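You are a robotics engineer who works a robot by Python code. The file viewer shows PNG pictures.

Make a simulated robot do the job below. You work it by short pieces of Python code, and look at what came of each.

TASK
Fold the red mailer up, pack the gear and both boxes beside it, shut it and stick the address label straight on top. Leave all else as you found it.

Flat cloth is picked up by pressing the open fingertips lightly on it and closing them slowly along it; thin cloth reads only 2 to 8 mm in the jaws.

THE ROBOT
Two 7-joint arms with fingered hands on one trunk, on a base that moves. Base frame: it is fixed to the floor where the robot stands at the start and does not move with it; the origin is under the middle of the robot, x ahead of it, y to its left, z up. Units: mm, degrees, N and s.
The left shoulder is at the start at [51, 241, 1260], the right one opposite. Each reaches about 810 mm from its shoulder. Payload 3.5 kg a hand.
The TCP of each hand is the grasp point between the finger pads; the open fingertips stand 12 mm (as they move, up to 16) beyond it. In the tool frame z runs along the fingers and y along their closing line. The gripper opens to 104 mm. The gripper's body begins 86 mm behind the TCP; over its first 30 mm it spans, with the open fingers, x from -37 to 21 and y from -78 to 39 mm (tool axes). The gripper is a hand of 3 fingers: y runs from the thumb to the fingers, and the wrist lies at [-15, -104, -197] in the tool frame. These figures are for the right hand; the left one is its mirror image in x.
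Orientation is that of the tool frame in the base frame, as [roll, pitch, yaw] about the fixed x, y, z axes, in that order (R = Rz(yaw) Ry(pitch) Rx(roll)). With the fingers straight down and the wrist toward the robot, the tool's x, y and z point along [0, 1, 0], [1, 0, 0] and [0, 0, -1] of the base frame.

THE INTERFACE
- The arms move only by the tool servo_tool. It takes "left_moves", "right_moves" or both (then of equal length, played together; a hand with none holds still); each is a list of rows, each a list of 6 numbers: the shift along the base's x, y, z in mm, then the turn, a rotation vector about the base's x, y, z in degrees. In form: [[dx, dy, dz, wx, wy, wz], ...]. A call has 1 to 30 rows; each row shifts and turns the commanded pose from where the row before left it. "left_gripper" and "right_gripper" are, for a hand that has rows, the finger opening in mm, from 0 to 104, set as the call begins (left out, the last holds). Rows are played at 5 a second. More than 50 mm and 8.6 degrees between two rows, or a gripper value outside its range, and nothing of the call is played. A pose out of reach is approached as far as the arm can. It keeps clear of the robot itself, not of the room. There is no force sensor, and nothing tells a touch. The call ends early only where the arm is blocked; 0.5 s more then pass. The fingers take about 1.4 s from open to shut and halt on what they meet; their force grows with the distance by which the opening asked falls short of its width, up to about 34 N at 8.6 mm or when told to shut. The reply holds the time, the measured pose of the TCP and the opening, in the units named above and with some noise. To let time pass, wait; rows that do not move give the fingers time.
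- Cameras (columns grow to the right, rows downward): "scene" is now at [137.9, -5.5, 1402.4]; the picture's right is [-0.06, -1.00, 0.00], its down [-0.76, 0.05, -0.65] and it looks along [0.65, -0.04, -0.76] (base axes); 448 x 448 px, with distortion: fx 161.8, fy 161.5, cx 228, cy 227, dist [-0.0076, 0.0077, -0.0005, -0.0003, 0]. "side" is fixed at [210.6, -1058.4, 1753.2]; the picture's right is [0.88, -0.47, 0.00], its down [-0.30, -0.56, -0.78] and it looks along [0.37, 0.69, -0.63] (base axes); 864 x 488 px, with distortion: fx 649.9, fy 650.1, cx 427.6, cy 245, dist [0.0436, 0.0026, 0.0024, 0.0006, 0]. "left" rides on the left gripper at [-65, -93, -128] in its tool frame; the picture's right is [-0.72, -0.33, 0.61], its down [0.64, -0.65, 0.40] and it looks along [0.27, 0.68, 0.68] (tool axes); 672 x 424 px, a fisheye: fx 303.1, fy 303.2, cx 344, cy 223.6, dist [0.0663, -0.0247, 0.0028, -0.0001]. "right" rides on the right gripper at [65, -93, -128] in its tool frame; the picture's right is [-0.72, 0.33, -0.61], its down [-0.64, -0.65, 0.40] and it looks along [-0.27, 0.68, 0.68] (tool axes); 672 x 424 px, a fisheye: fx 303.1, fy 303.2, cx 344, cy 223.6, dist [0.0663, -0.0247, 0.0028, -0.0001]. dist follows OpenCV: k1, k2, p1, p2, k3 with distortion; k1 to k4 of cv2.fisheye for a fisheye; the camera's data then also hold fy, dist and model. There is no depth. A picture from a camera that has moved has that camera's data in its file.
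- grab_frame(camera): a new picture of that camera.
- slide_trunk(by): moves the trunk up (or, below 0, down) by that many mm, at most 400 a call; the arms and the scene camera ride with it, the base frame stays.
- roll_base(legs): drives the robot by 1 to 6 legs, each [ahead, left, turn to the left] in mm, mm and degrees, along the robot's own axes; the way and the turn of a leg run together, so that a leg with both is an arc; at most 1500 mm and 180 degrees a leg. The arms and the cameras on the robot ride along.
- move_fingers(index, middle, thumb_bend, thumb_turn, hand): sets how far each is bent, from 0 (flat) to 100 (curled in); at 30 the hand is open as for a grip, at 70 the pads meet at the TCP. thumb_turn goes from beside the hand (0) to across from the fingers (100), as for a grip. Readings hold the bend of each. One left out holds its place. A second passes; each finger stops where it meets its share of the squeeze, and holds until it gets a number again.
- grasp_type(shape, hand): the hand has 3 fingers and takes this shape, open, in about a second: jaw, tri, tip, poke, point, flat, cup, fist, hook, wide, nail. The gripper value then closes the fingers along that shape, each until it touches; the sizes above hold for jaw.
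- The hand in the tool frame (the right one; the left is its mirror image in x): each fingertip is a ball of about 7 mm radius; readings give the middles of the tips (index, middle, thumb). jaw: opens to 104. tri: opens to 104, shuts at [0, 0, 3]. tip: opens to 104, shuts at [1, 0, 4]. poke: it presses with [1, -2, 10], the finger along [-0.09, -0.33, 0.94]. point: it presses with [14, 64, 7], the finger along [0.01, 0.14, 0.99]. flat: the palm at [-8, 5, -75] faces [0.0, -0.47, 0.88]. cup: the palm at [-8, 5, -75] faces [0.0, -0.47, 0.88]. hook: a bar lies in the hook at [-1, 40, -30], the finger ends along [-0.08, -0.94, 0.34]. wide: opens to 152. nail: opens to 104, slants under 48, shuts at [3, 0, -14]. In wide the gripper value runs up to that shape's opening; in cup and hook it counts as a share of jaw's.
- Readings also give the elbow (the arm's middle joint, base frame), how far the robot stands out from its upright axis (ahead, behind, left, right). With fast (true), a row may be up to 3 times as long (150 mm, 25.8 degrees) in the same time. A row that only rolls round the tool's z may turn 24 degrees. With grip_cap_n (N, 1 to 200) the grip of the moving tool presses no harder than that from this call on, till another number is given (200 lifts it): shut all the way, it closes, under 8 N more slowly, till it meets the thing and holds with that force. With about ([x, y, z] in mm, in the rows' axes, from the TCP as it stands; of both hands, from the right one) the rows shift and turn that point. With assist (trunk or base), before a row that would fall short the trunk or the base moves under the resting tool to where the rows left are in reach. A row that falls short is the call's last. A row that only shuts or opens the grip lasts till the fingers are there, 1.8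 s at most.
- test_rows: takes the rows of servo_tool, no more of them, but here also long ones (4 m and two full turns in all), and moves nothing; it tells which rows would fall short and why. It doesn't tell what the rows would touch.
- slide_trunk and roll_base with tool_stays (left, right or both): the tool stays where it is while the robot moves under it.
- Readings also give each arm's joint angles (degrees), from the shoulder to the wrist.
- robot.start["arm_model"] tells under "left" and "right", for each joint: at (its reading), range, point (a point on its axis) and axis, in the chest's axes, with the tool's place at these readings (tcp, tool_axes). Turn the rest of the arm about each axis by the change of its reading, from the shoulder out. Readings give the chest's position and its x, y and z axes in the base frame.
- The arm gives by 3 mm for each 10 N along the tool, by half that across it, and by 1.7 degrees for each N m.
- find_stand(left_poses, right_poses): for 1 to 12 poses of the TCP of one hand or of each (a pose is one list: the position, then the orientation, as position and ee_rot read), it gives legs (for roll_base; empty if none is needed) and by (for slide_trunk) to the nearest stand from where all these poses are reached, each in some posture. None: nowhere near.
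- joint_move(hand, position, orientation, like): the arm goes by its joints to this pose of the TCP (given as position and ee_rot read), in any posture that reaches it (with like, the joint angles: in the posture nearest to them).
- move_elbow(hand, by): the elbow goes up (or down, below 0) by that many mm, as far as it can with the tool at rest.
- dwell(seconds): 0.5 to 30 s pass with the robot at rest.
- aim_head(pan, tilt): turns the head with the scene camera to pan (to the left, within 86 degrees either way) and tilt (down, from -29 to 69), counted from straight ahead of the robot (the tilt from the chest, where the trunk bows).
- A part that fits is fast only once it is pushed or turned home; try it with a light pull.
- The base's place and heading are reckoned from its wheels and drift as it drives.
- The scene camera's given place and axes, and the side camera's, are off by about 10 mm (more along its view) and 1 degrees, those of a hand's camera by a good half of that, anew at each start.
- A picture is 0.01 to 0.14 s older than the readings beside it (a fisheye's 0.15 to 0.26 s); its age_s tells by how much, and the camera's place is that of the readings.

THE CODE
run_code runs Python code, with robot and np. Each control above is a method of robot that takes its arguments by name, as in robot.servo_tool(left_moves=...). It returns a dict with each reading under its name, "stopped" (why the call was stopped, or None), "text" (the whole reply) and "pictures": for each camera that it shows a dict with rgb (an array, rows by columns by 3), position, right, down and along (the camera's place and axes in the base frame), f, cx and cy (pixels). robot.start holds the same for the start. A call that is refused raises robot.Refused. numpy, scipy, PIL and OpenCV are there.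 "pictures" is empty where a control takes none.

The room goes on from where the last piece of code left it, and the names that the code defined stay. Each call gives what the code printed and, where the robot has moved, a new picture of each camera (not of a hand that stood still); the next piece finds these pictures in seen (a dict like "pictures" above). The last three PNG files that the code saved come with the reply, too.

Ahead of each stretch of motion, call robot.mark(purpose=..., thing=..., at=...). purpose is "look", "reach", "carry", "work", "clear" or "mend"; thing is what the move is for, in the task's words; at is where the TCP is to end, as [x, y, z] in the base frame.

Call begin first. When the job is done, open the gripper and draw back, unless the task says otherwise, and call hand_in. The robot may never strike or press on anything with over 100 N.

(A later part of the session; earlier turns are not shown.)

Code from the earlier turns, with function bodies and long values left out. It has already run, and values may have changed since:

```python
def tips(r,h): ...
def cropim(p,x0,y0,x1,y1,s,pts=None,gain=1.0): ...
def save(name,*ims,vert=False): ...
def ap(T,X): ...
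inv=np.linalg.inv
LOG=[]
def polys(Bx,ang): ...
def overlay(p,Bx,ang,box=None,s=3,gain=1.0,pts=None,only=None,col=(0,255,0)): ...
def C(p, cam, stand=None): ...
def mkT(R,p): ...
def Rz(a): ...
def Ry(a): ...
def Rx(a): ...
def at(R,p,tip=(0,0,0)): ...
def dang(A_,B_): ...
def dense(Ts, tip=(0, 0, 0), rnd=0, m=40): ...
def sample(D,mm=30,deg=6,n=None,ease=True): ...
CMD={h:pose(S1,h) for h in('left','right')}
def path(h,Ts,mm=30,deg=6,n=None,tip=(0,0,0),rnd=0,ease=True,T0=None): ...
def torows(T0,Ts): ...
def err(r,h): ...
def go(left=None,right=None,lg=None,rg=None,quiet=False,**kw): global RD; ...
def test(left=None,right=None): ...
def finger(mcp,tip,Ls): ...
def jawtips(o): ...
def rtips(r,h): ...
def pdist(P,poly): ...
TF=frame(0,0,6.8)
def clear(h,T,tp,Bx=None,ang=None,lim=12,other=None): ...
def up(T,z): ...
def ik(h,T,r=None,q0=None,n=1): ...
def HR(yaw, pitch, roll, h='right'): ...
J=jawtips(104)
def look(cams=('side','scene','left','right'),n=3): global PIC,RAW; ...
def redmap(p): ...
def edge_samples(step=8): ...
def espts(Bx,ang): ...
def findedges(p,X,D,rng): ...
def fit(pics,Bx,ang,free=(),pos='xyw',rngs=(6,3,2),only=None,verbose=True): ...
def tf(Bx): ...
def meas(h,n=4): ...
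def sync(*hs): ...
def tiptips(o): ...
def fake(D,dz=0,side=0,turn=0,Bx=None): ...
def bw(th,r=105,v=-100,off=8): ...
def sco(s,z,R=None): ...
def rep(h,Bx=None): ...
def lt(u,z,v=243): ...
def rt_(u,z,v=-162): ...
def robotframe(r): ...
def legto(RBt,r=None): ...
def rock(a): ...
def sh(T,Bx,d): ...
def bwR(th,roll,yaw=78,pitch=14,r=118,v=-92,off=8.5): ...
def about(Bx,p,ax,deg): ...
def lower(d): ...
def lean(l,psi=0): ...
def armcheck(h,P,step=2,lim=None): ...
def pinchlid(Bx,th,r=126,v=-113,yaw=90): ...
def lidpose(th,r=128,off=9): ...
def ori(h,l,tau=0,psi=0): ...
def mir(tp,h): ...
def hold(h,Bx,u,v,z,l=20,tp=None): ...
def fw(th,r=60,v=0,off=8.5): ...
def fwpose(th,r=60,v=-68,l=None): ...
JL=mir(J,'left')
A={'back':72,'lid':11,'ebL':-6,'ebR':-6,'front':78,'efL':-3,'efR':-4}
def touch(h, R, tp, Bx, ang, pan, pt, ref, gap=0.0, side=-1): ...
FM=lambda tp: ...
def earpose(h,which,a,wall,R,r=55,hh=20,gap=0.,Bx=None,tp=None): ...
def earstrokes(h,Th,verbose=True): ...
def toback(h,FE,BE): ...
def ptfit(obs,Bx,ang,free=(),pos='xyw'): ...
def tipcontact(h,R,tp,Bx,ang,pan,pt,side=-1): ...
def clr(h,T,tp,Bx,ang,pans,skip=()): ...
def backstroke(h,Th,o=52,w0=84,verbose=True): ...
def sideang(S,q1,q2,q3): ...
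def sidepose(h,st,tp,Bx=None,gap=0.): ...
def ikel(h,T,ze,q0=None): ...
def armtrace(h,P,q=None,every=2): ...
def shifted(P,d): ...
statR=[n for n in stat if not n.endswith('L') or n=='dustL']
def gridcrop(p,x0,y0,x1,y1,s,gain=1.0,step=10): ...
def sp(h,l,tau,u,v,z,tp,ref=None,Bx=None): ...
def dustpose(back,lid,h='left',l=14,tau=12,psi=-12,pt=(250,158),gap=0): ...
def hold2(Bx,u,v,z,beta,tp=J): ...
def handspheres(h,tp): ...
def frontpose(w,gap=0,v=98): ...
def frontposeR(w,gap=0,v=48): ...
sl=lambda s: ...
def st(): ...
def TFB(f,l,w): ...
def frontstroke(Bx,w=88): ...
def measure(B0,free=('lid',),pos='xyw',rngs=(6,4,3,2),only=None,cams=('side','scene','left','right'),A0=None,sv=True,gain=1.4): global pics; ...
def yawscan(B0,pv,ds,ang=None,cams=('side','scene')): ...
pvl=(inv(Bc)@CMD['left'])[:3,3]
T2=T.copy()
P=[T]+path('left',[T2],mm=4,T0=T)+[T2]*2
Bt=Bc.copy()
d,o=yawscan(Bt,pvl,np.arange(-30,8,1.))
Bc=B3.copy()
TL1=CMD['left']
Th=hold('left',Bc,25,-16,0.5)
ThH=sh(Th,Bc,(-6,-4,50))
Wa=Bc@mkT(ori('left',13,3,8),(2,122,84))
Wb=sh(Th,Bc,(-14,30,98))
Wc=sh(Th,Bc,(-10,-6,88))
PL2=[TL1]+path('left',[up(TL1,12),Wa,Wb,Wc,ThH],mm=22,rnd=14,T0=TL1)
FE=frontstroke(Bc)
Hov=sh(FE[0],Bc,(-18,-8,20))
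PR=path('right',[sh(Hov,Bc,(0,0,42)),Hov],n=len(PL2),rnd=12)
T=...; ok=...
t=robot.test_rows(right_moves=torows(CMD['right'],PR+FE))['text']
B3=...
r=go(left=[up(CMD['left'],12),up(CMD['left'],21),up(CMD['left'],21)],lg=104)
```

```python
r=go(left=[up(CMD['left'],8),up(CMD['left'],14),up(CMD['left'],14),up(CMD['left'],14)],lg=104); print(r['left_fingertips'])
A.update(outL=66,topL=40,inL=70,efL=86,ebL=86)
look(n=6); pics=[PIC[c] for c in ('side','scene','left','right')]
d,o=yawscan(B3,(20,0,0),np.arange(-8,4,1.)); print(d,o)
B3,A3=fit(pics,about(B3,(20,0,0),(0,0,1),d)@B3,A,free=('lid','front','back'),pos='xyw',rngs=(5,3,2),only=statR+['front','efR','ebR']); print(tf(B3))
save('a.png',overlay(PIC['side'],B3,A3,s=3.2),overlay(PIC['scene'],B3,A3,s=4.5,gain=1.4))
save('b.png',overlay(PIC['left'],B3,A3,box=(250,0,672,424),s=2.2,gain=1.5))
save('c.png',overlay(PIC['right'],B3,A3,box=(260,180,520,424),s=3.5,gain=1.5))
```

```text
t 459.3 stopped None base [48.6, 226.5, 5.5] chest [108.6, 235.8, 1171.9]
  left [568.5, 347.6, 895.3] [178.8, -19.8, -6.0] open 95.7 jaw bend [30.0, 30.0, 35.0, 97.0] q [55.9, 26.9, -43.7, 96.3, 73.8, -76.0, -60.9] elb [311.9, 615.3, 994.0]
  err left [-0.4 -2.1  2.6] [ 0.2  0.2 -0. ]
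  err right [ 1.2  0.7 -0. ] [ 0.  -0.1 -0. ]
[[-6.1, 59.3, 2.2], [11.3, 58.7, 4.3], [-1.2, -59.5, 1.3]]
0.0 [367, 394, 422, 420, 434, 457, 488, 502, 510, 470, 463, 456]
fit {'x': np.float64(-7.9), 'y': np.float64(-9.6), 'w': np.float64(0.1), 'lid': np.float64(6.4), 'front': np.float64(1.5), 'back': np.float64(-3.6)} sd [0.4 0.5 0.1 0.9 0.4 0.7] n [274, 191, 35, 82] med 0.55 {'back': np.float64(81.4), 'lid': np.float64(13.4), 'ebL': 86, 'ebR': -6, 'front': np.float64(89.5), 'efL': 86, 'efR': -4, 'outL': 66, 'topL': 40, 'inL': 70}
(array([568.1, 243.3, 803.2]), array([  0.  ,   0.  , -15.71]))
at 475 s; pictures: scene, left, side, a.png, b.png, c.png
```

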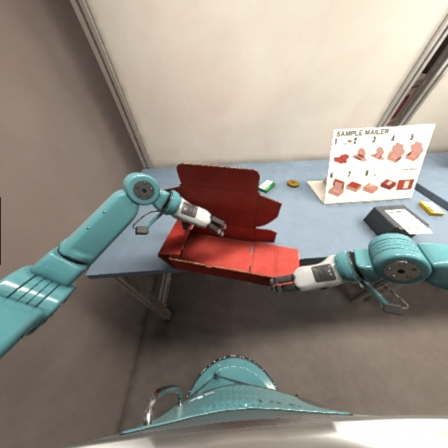

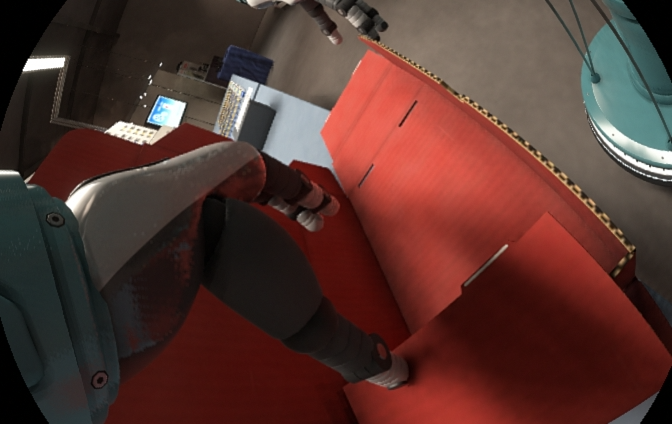

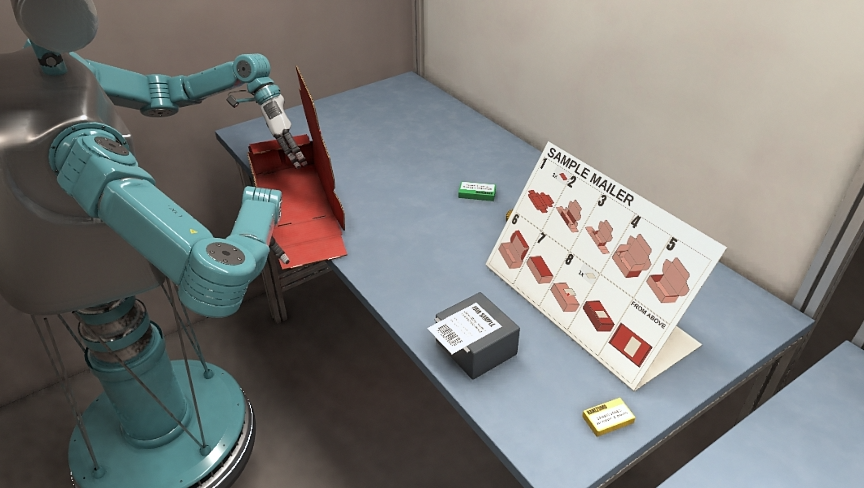

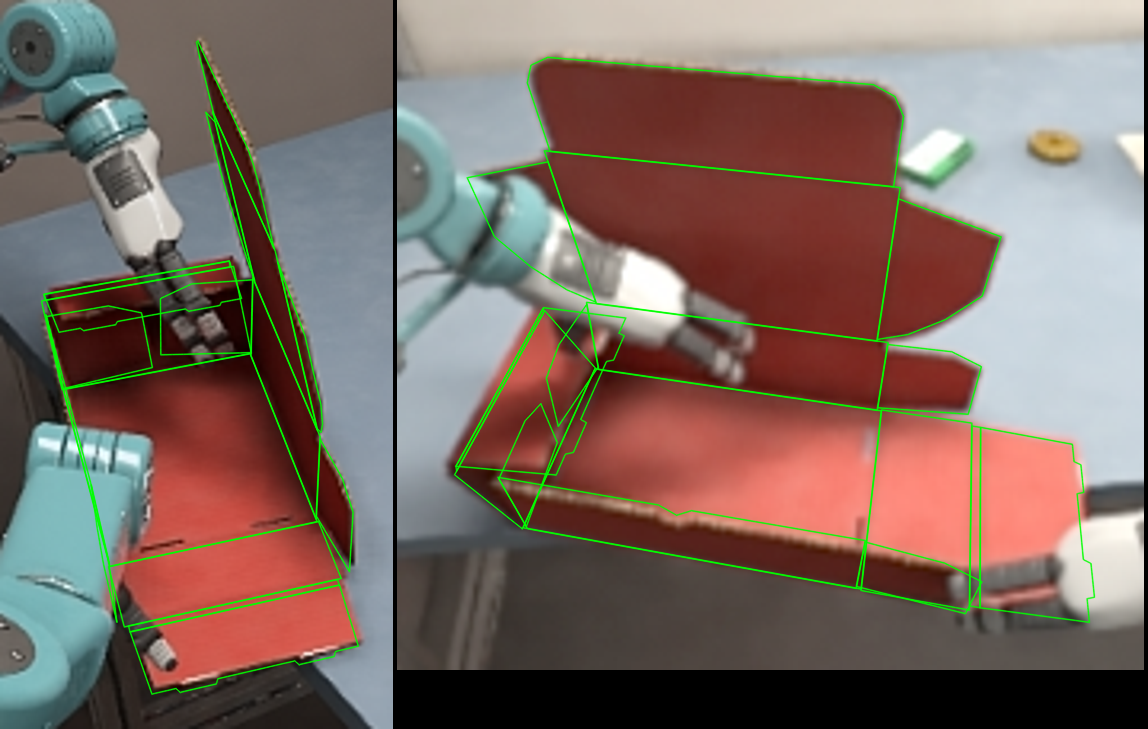

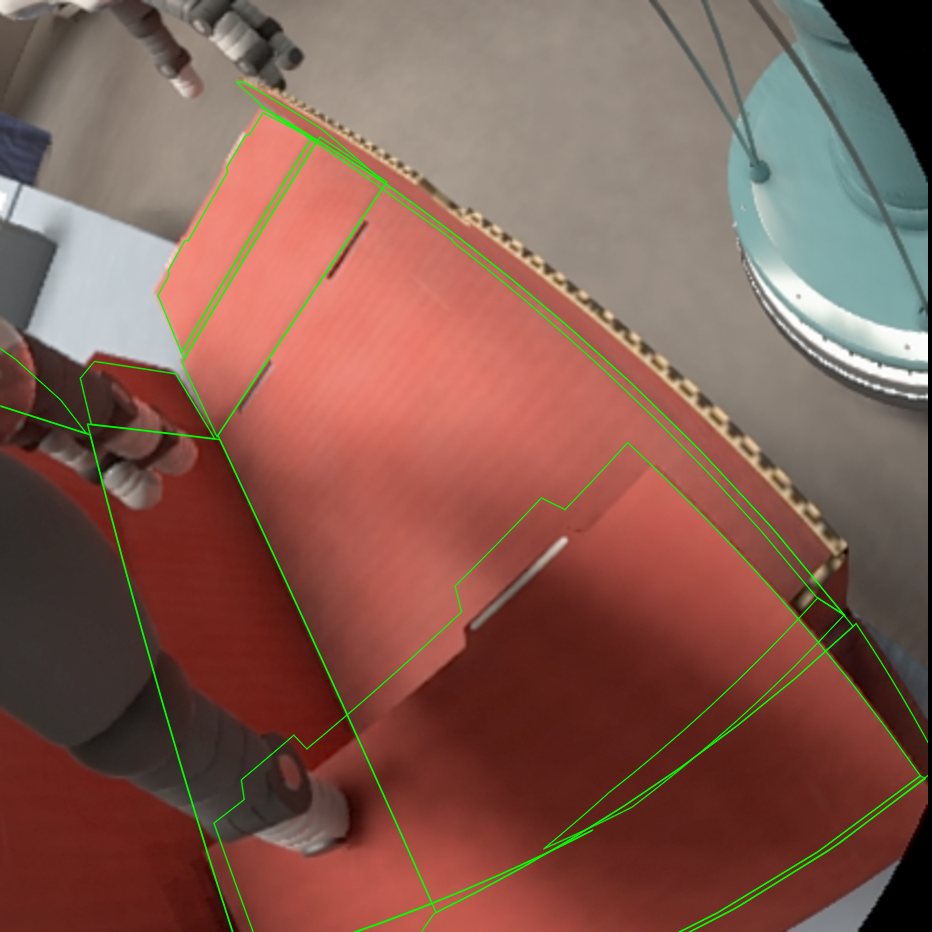

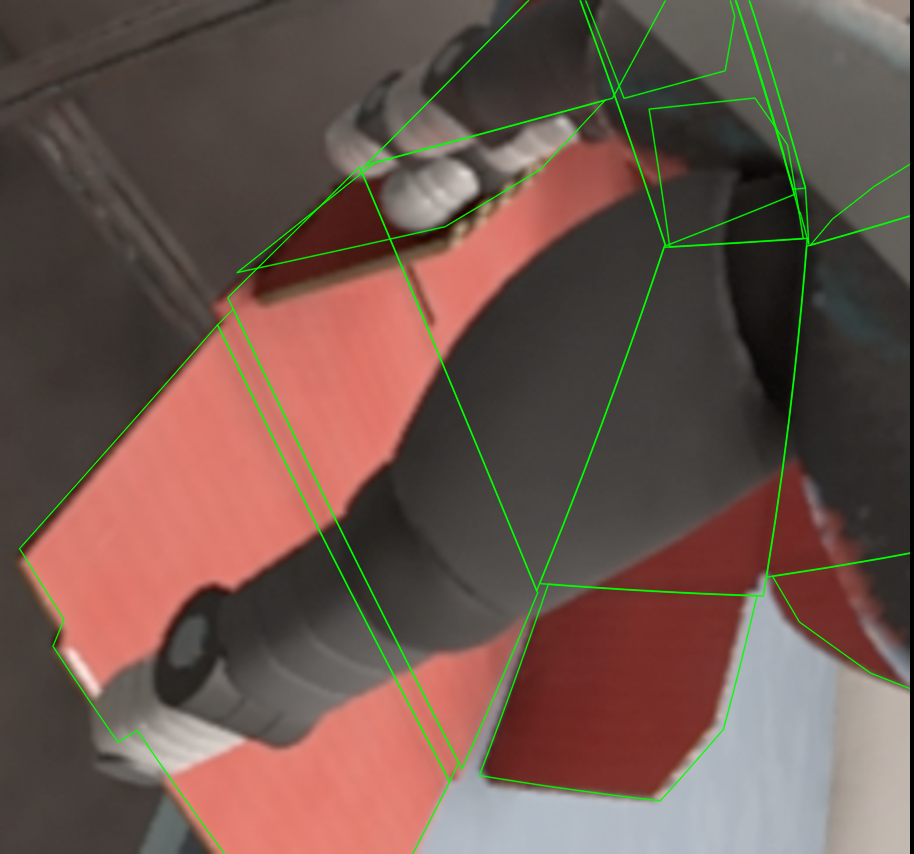

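```python
pl=PIC['left']; pr=PIC['right']
save('a.png',gridcrop(pl,440,200,560,310,8,gain=1.8))
save('b.png',gridcrop(pl,345,90,430,200,8,gain=1.2),gridcrop(pr,355,235,405,285,10,gain=1.2))
save('c.png',gridcrop(pl,580,210,672,340,7,gain=1.8),gridcrop(pr,260,330,320,424,8,gain=1.2))
```

```text
at 475 s; pictures: a.png, b.png, c.png
```

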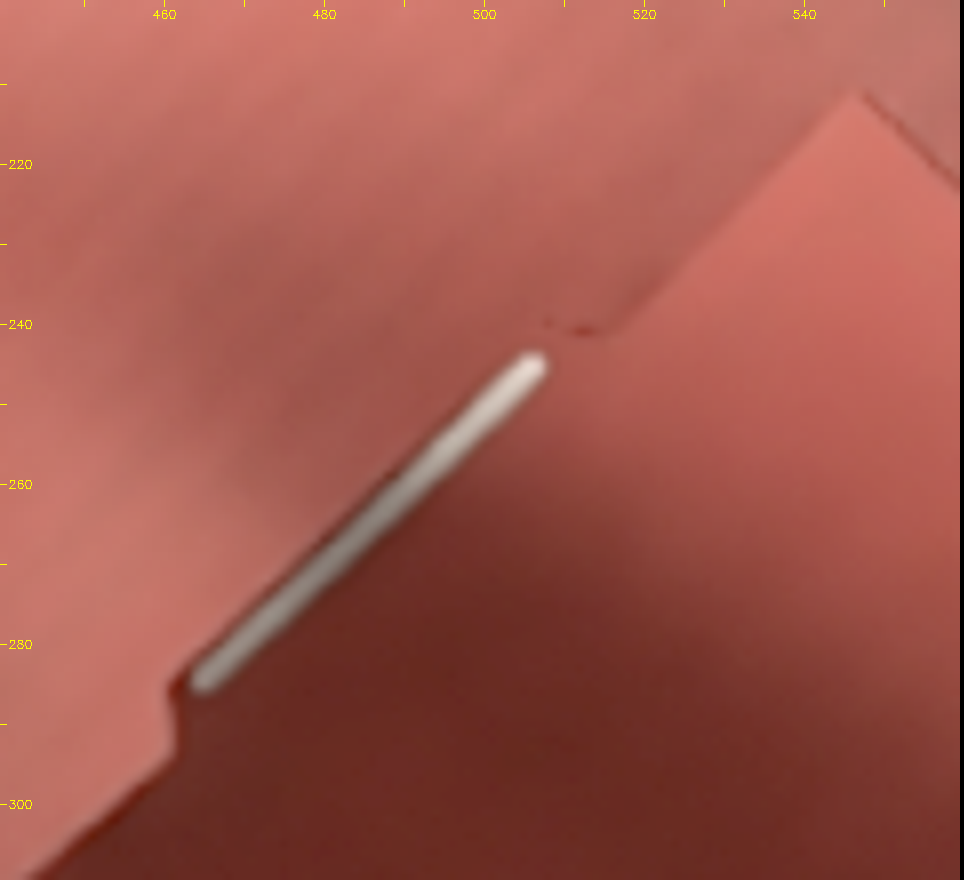

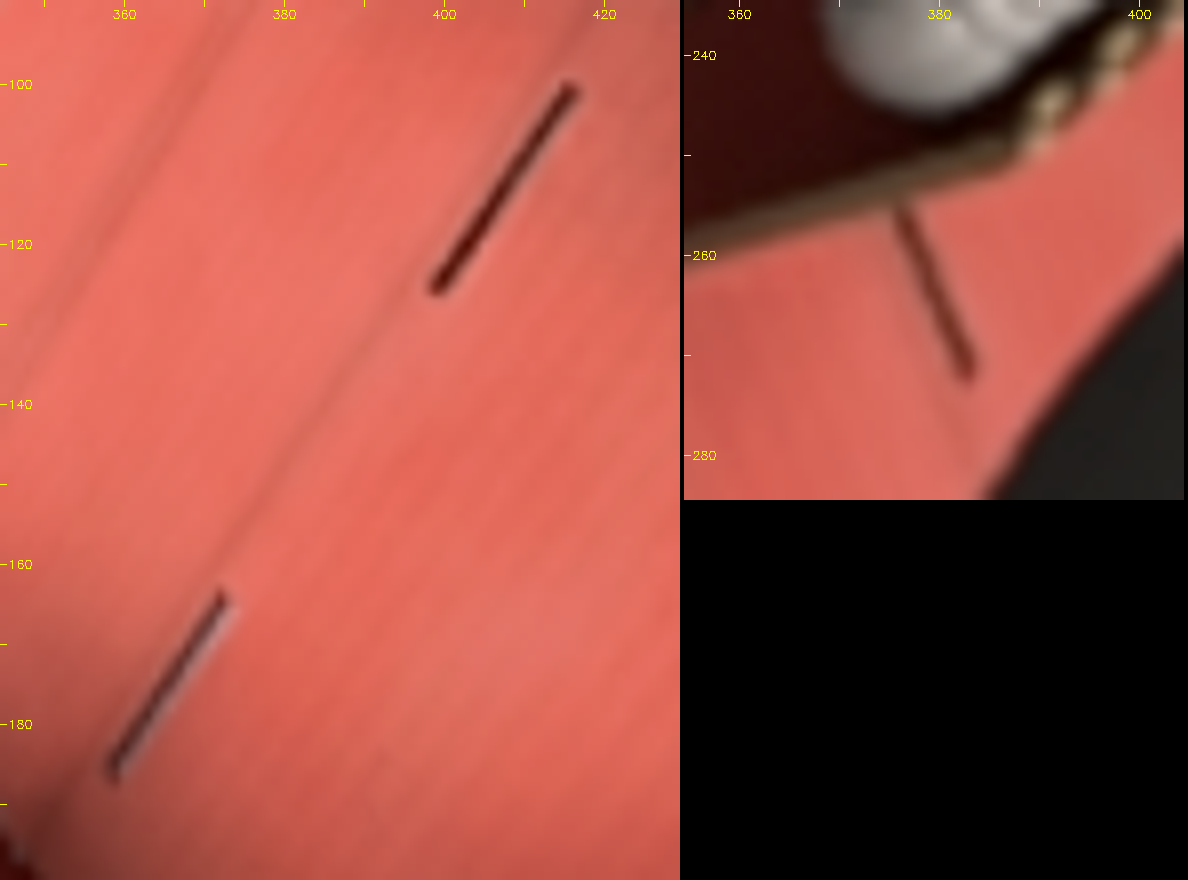

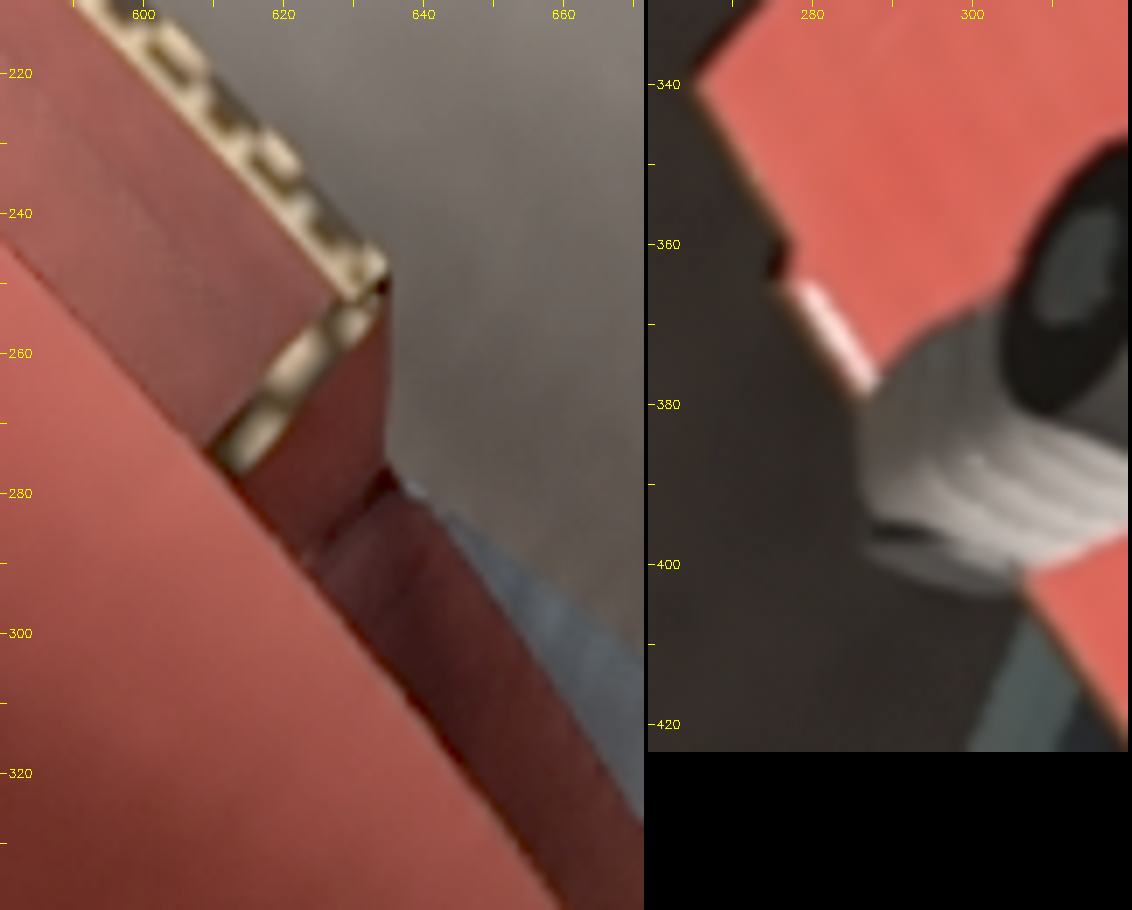

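```python
look(n=5); pics=[PIC[c] for c in ('side','scene','left','right')]; ps,pc,pl,pr=pics
save('a.png',gridcrop(pr,300,230,500,420,5,gain=1.6))
save('b.png',gridcrop(ps,235,120,360,280,6,gain=2.0))
save('c.png',gridcrop(pl,270,20,430,220,5,gain=1.5))
```

```text
at 490 s; pictures: a.png, b.png, c.png
```

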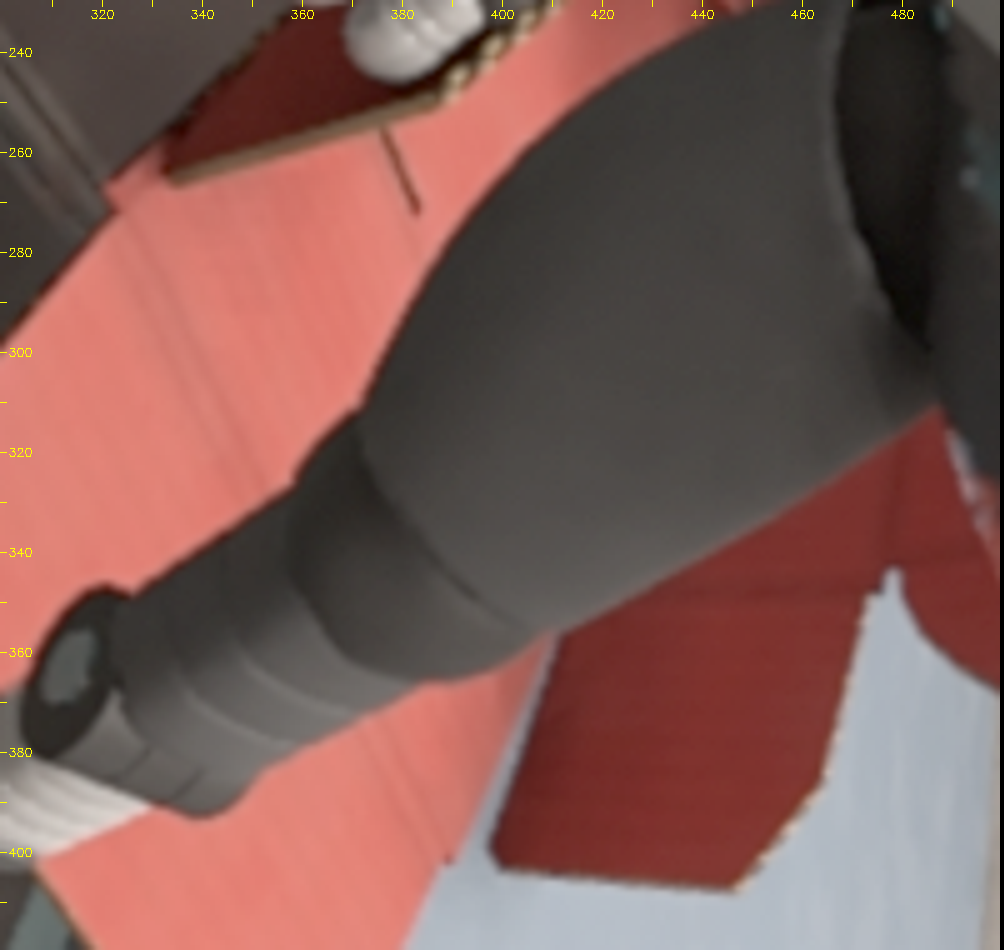

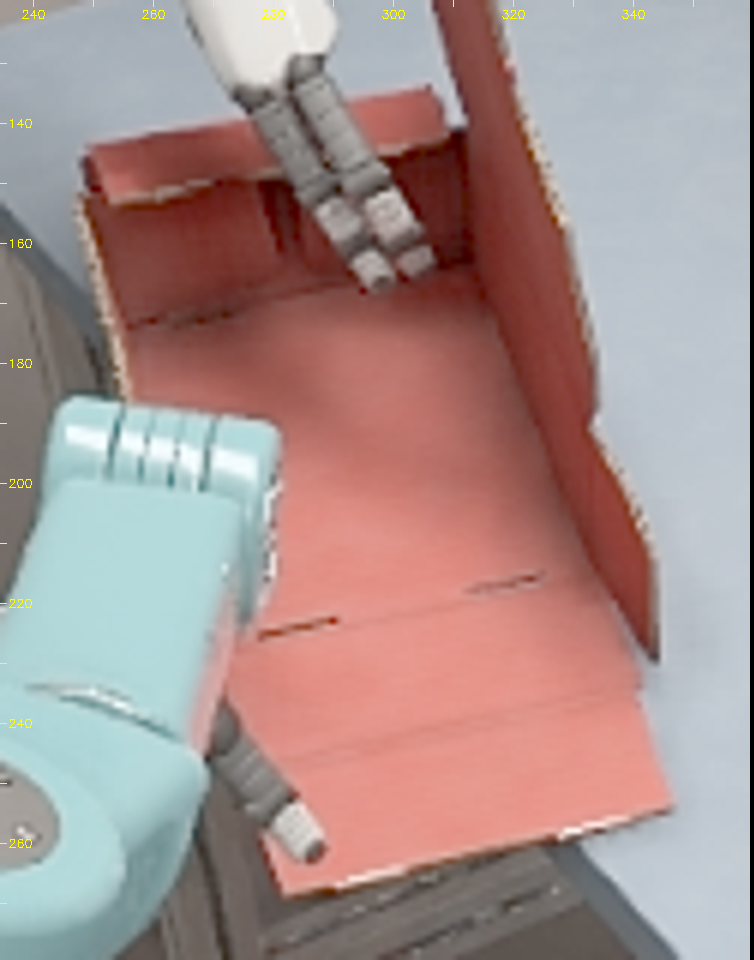

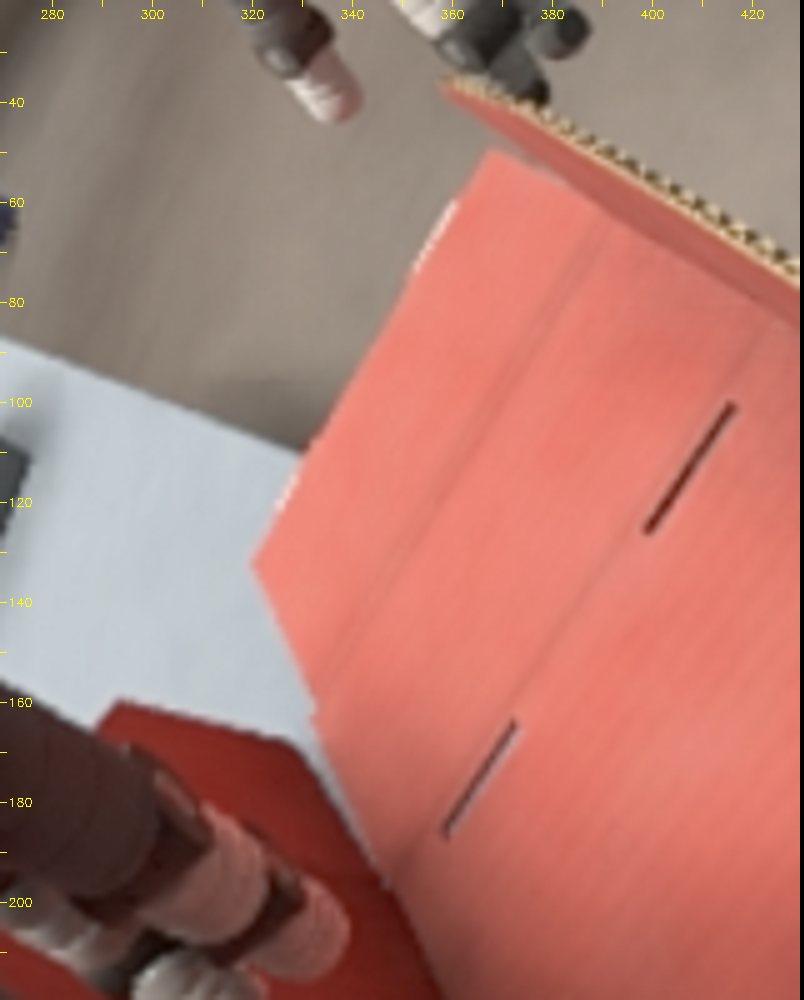

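```python
obs=[(pr,'ebR',(81,-197),(397.5,402)),(pr,'ebR',(134,-197),(447,407.5)),(pr,'ebR',(147,-172),(464,387)),(pr,'ebR',(150,-122.5),(474,349)),(pr,'efR',(-81,-197),(333.5,265.5)),(pr,'efR',(-134,-197),(388,250.5)),
(pr,'outR',(79,-200),(390.5,402.5)),(pr,'outR',(-79,-200),(320.5,267)),(pr,'inR',(-72.5,-279),(265.5,340)),
(pl,'inR',(-72.5,-279),(368,49.5)),(pl,'inR',(72.5,-279),(320,132.5)),(pl,'ebR',(134,-197),(293.5,159.5)),(pl,'ebR',(81,-197),(329,168)),(pl,'efR',(-134,-197),(358,36)),(pl,'front',(-152,122.5),(633,249)),(pl,'inL',(-72.5,279),(546.5,211)),
(pl,'floor',(-58,-119,0),(416.5,100)),(pl,'floor',(-24,-119,0),(398.5,126.5)),(pl,'floor',(24,-119,0),(372.5,163.5)),(pl,'floor',(58,-119,0),(358,187)),
(ps,'inR',(72.5,-279),(346.8,253.8)),(ps,'inR',(-72.5,-279),(282,268.5)),(ps,'front',(-152,122.5),(247.5,152)),(ps,'inL',(-72.5,279),(252.3,153)),(ps,'inL',(-76,207),(249,143.7)),(ps,'inL',(76,207),(306,133.8))]
B3,A3=ptfit(obs,B3,A3,('front','back','efR','ebR','outL','topL','inL','outR'),'xyw')
B4,A4=fit(pics,B3,A3,free=('lid',),pos='',rngs=(3,2),only=['lid','tuck','dustL','dustR'])
print(ap(inv(B3),tips(RD,'left')).round(1),ap(inv(B3),tips(RD,'right')).round(1))
save('a.png',overlay(PIC['side'],B3,A4,s=3.2),overlay(PIC['scene'],B3,A4,s=4.5,gain=1.4))
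save('b.png',overlay(PIC['left'],B3,A4,box=(250,0,672,424),s=2.2,gain=1.5))
```

```text
ptfit (array([567.1, 241.4, 803.2]), array([  0. ,   0. , -15.5])) {'back': 84.1, 'lid': 13.4, 'ebL': 86.0, 'ebR': -4.9, 'front': 84.1, 'efL': 86.0, 'efR': 2.3, 'outL': 61.6, 'topL': 2.4, 'inL': 105.3, 'outR': 0.6} res [1.8 0.6 1.8 1.3 4.  1.2 2.1 3.5 1.  1.1 0.5 1.3 0.4 2.5 0.4 0.5 1.4 1.7
 0.6 0.5 1.7 2.  2.9 1.8 2.8 2. ]
fit {'lid': np.float64(-3.7)} sd [0.2] n [127, 78, 16, 21] med 0.82 {'back': np.float64(84.1), 'lid': np.float64(9.7), 'ebL': 86, 'ebR': np.float64(-4.9), 'front': np.float64(84.1), 'efL': 86, 'efR': np.float64(2.3), 'outL': np.float64(61.6), 'topL': np.float64(2.4), 'inL': np.float64(105.3), 'outR': np.float64(0.6)}
[[ 24.8 -14.1  89.1]
 [ 41.9 -12.8  93. ]
 [ 24.4 104.8  89.3]] [[-104.9 -187.3   43.2]
 [ -88.  -183.1   48.3]
 [ -64.7 -299.5   42.4]]
at 490 s; pictures: a.png, b.png
```

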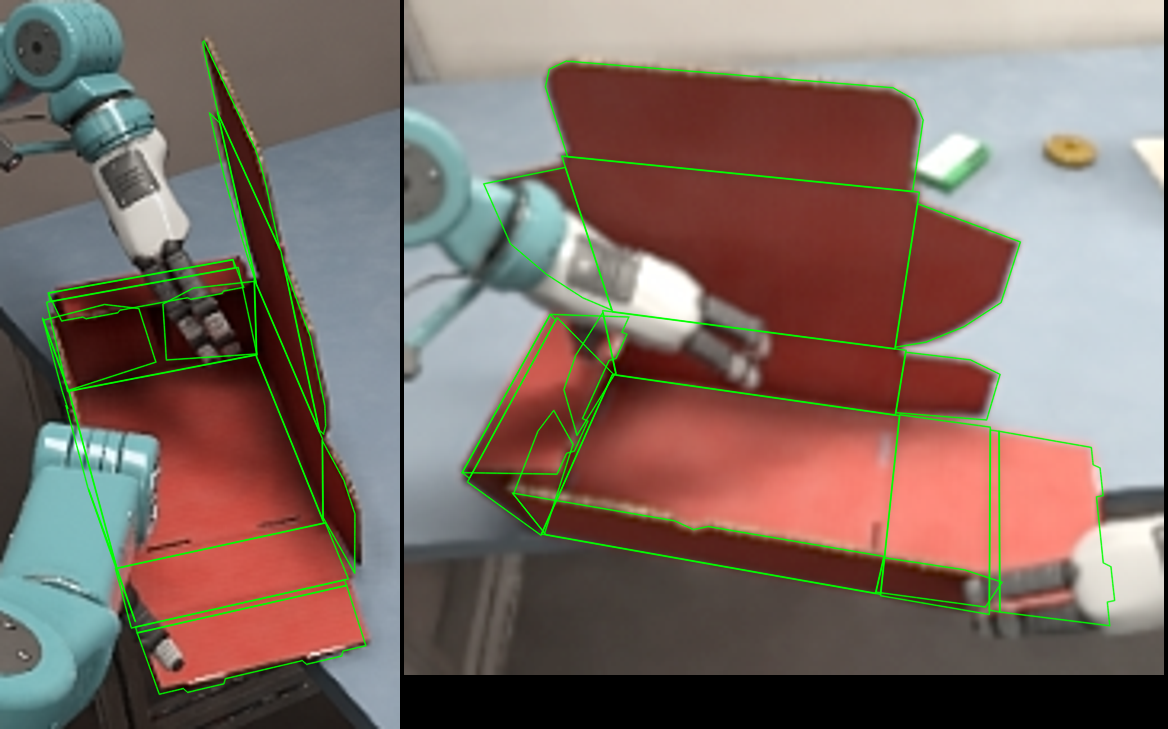

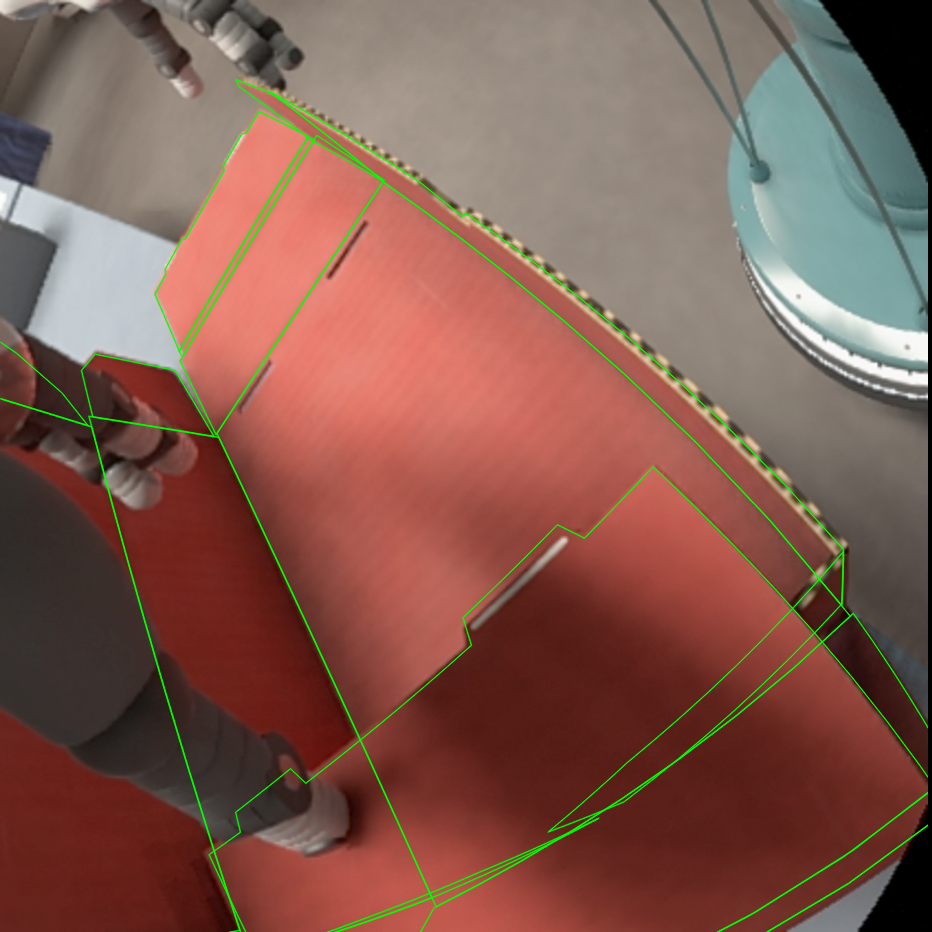

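```python
Bc=B3.copy(); A.update(front=84,back=84,lid=9.7,efR=0,ebR=-5,outL=61,topL=25,inL=82,efL=86,ebL=86)
J7L=mir(jawtips(70),'left')
Th=hold('left',Bc,24,-12,0.5,tp=J7L); print(ap(inv(Bc)@Th,J7L).round(1),clear('left',Th,J7L,Bc,A,lim=15))
T0=CMD['left']
W1=sh(T0,Bc,(0,-2,12)); W2=sh(Th,Bc,(0,-8,98)); W3=sh(Th,Bc,(0,-6,40))
PL=path('left',[W1,W2,W3,up(Th,12)],mm=20,rnd=8)+path('left',[Th],mm=5,T0=up(Th,12))
def frontstroke(Bx):
    out=[]
    for a,l,tau,psi,hh,w in zip((0,20,40,60,80,100,115,133),(17,18,19,20,20,20,20,20),(2,3,4,5,6,7,8,8),(14,12,8,4,1,0,0,0),(22,23,24,25,26,26,26,26),(84,86,87,86,84,82,80,78)):
        T,nm,d=earpose('right','front',a,w,ori('right',l,tau,psi),r=np.interp(a,[0,130],[58,56]),hh=hh,Bx=Bx); out.append(T)
    return out
FE=frontstroke(Bc); Hov=sh(FE[0],Bc,(-8,0,0))
PR=path('right',[sh(CMD['right'],Bc,(-9,0,-2)),Hov],n=len(PL))
ok=True
for T,R_ in zip(PL,PR):
    print(ap(inv(Bc)@T,J7L).round().tolist(),clear('left',T,J7L,Bc,A,lim=9),clear('left',T,JL,Bc,A,lim=4),clear('right',R_,J,Bc,A,lim=5))
for a,T in zip((0,20,40,60,80,100,115,133),FE): print(a,ap(inv(Bc)@T,J).round().tolist(),clear('right',T,J,Bc,{**A,'efR':a},lim=8,other=(Th,J7L)))
armcheck('left',PL); armtrace('right',PR+FE,every=4)
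print(robot.test_rows(right_moves=torows(CMD['right'],PR+FE))['text'][:200])
```

```text
[[ 24.  -12.    0.5]
 [ 40.2 -12.7   5.7]
 [ 30.3  72.    0.8]] {'table': (-5, 'thumb3'), 'floor': (-7, 'thumb3'), 'inL': (7, 'palm')}
[[25.0, 1.0, 95.0], [41.0, 1.0, 101.0], [27.0, 86.0, 96.0]] {'inL': (1, 'thumb3')} {'inL': (3, 'thumb3')} {'efR': (1, 'middle3')}
[[24.0, -17.0, 97.0], [40.0, -17.0, 102.0], [30.0, 67.0, 97.0]] {} {'inL': (2, 'thumb3')} {'efR': (4, 'middle3')}
[[24.0, -19.0, 79.0], [40.0, -20.0, 84.0], [30.0, 65.0, 79.0]] {} {'inL': (-2, 'thumb3')} {}
[[24.0, -19.0, 60.0], [40.0, -19.0, 65.0], [30.0, 65.0, 60.0]] {'inL': (8, 'thumb2')} {'inL': (2, 'thumb2')} {}
[[24.0, -18.0, 41.0], [40.0, -18.0, 46.0], [30.0, 66.0, 41.0]] {} {} {}
[[24.0, -14.0, 22.0], [40.0, -15.0, 27.0], [30.0, 70.0, 22.0]] {} {} {}
[[24.0, -12.0, 13.0], [40.0, -13.0, 18.0], [30.0, 72.0, 13.0]] {'table': (7, 'thumb3'), 'floor': (5, 'thumb3')} {} {}
[[24.0, -12.0, 10.0], [40.0, -13.0, 15.0], [30.0, 72.0, 10.0]] {'table': (4, 'thumb3'), 'floor': (2, 'thumb3')} {'table': (4, 'thumb3'), 'floor': (2, 'thumb3')} {}
[[24.0, -12.0, 6.0], [40.0, -13.0, 11.0], [30.0, 72.0, 7.0]] {'table': (1, 'thumb3'), 'floor': (-1, 'thumb3')} {'table': (0, 'thumb3'), 'floor': (-2, 'thumb3')} {}
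[[24.0, -12.0, 2.0], [40.0, -13.0, 8.0], [30.0, 72.0, 3.0]] {'table': (-3, 'thumb3'), 'floor': (-5, 'thumb3'), 'inL': (9, 'palm')} {'table': (-4, 'thumb3'), 'floor': (-6, 'thumb3')} {}
[[24.0, -12.0, 1.0], [40.0, -13.0, 6.0], [30.0, 72.0, 1.0]] {'table': (-5, 'thumb3'), 'floor': (-7, 'thumb3'), 'inL': (7, 'palm')} {'table': (-6, 'thumb3'), 'floor': (-8, 'thumb3')} {}
0 [[-104.0, -183.0, 20.0], [-89.0, -178.0, 24.0], [-70.0, -295.0, 19.0]] {'efR': (0, 'middle3')}
20 [[-83.0, -184.0, 23.0], [-67.0, -180.0, 28.0], [-52.0, -298.0, 20.0]] {'efR': (-1, 'middle3')}
40 [[-62.0, -178.0, 25.0], [-46.0, -175.0, 30.0], [-38.0, -293.0, 20.0]] {'efR': (-1, 'middle3')}
60 [[-45.0, -164.0, 27.0], [-29.0, -162.0, 33.0], [-28.0, -280.0, 21.0]] {'efR': (-1, 'middle2')}
80 [[-36.0, -145.0, 31.0], [-19.0, -144.0, 36.0], [-24.0, -262.0, 22.0]] {'efR': (0, 'middle2')}
100 [[-33.0, -123.0, 33.0], [-17.0, -122.0, 38.0], [-23.0, -240.0, 23.0]] {'efR': (-1, 'middle2')}
115 [[-36.0, -109.0, 35.0], [-20.0, -108.0, 40.0], [-25.0, -226.0, 22.0]] {'efR': (-1, 'index3')}
133 [[-43.0, -95.0, 35.0], [-27.0, -93.0, 40.0], [-32.0, -211.0, 23.0]] {'efR': (-2, 'index2')}
left elbow l 556.0 572.0 elbow z min 965.0 f there 364.0 wrist l 376.0 394.0 z min 995.0 ik err 0.0 q [ 50.  23. -47.  86.  72. -68. -73.]
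0 elb [ 225. -306. 1105.] wr [ 380.  -82. 1039.] q [ 58.  75. -77. 136.  75. -38. -43.] 0.0
4 elb [ 224. -306. 1102.] wr [ 372.  -79. 1032.] q [ 56.  75. -78. 137.  71. -37. -40.] 0.0
8 elb [ 226. -303. 1095.] wr [ 370.  -75. 1020.] q [ 54.  74. -78. 136.  66. -36. -36.] 0.0
12 elb [ 230. -302. 1094.] wr [ 388.  -85. 1015.] q [ 55.  73. -78. 132.  69. -34. -39.] 0.0
16 elb [ 267. -273. 1050.] wr [ 412.  -37. 1012.] q [ 52.  61. -71. 128.  49. -38. -14.] 0.0
18 elb [ 280. -256. 1032.] wr [ 411.  -10. 1011.] q [ 51.  56. -71. 128.  44. -42. -10.] 0.0
every row is in reach
right fingertips at the last pose, as now bent (base frame): [[477.0, 220.0, 838.0], [494.0, 218.0, 843.0], [471.0, 101.0, 825.0]]
at 492 s; pictures: scene, side
```

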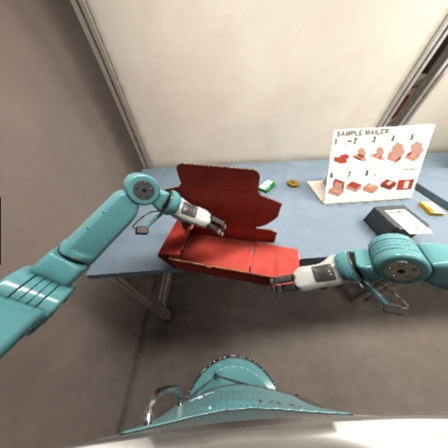

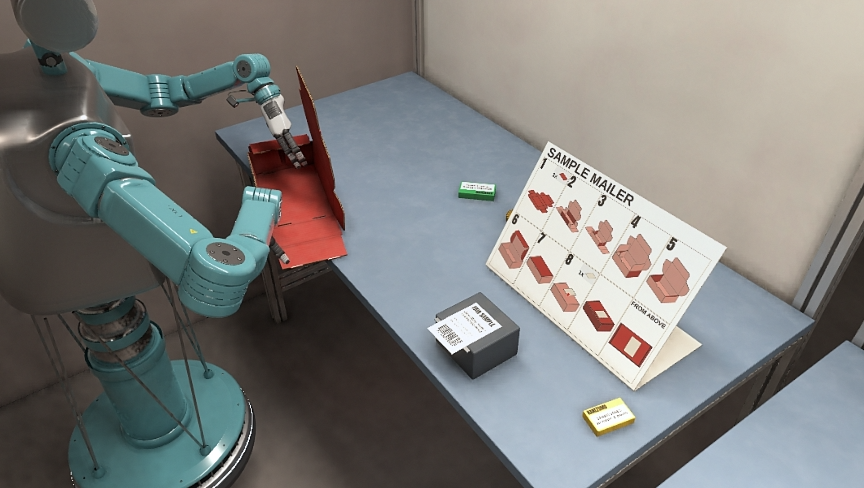

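```python
W2=sh(Th,Bc,(0,-10,100))
PL=path('left',[W1,W2],mm=10,rnd=6)
PR=path('right',[sh(CMD['right'],Bc,(-9,0,-2)),Hov],n=len(PL))
robot.mark(purpose='reach',thing='red mailer (hold its floor)',at=[float(x) for x in Th[:3,3]])
r=go(left=PL+[PL[-1]],right=PR,lg=70,rg=104)
look(n=2); pics=[PIC[c] for c in ('side','scene','left','right')]
save('a.png',overlay(PIC['side'],Bc,A,s=3.2),overlay(PIC['scene'],Bc,A,s=4.5,gain=1.4))
save('b.png',overlay(PIC['left'],Bc,A,box=(250,0,672,424),s=2.2,gain=1.5))
```

```text
t 495.4 stopped None base [48.6, 226.6, 5.5] chest [108.7, 235.8, 1171.6]
  left [564.4, 321.9, 909.3] [177.9, -19.9, -8.7] open 72.0 jaw bend [43.0, 43.0, 42.0, 99.0] q [58.1, 23.6, -44.7, 95.8, 74.4, -77.2, -60.4] elb [324.1, 600.2, 998.7]
  right [407.3, 82.9, 826.1] [178.1, 16.9, -174.4] open 101.1 jaw bend [31.0, 30.0, 30.0, 97.0] q [56.8, 73.7, -81.9, 135.4, 64.9, -34.5, -35.5] elb [262.3, -272.2, 1097.2]
  err left [-1.7 -0.1  1.6] [-0.1  0.1 -0.1]
  err right [ 0.9 -2.2 -0.3] [-0.1  0.1  0.3]
at 495 s; pictures: scene, right, left, side, a.png, b.png
```

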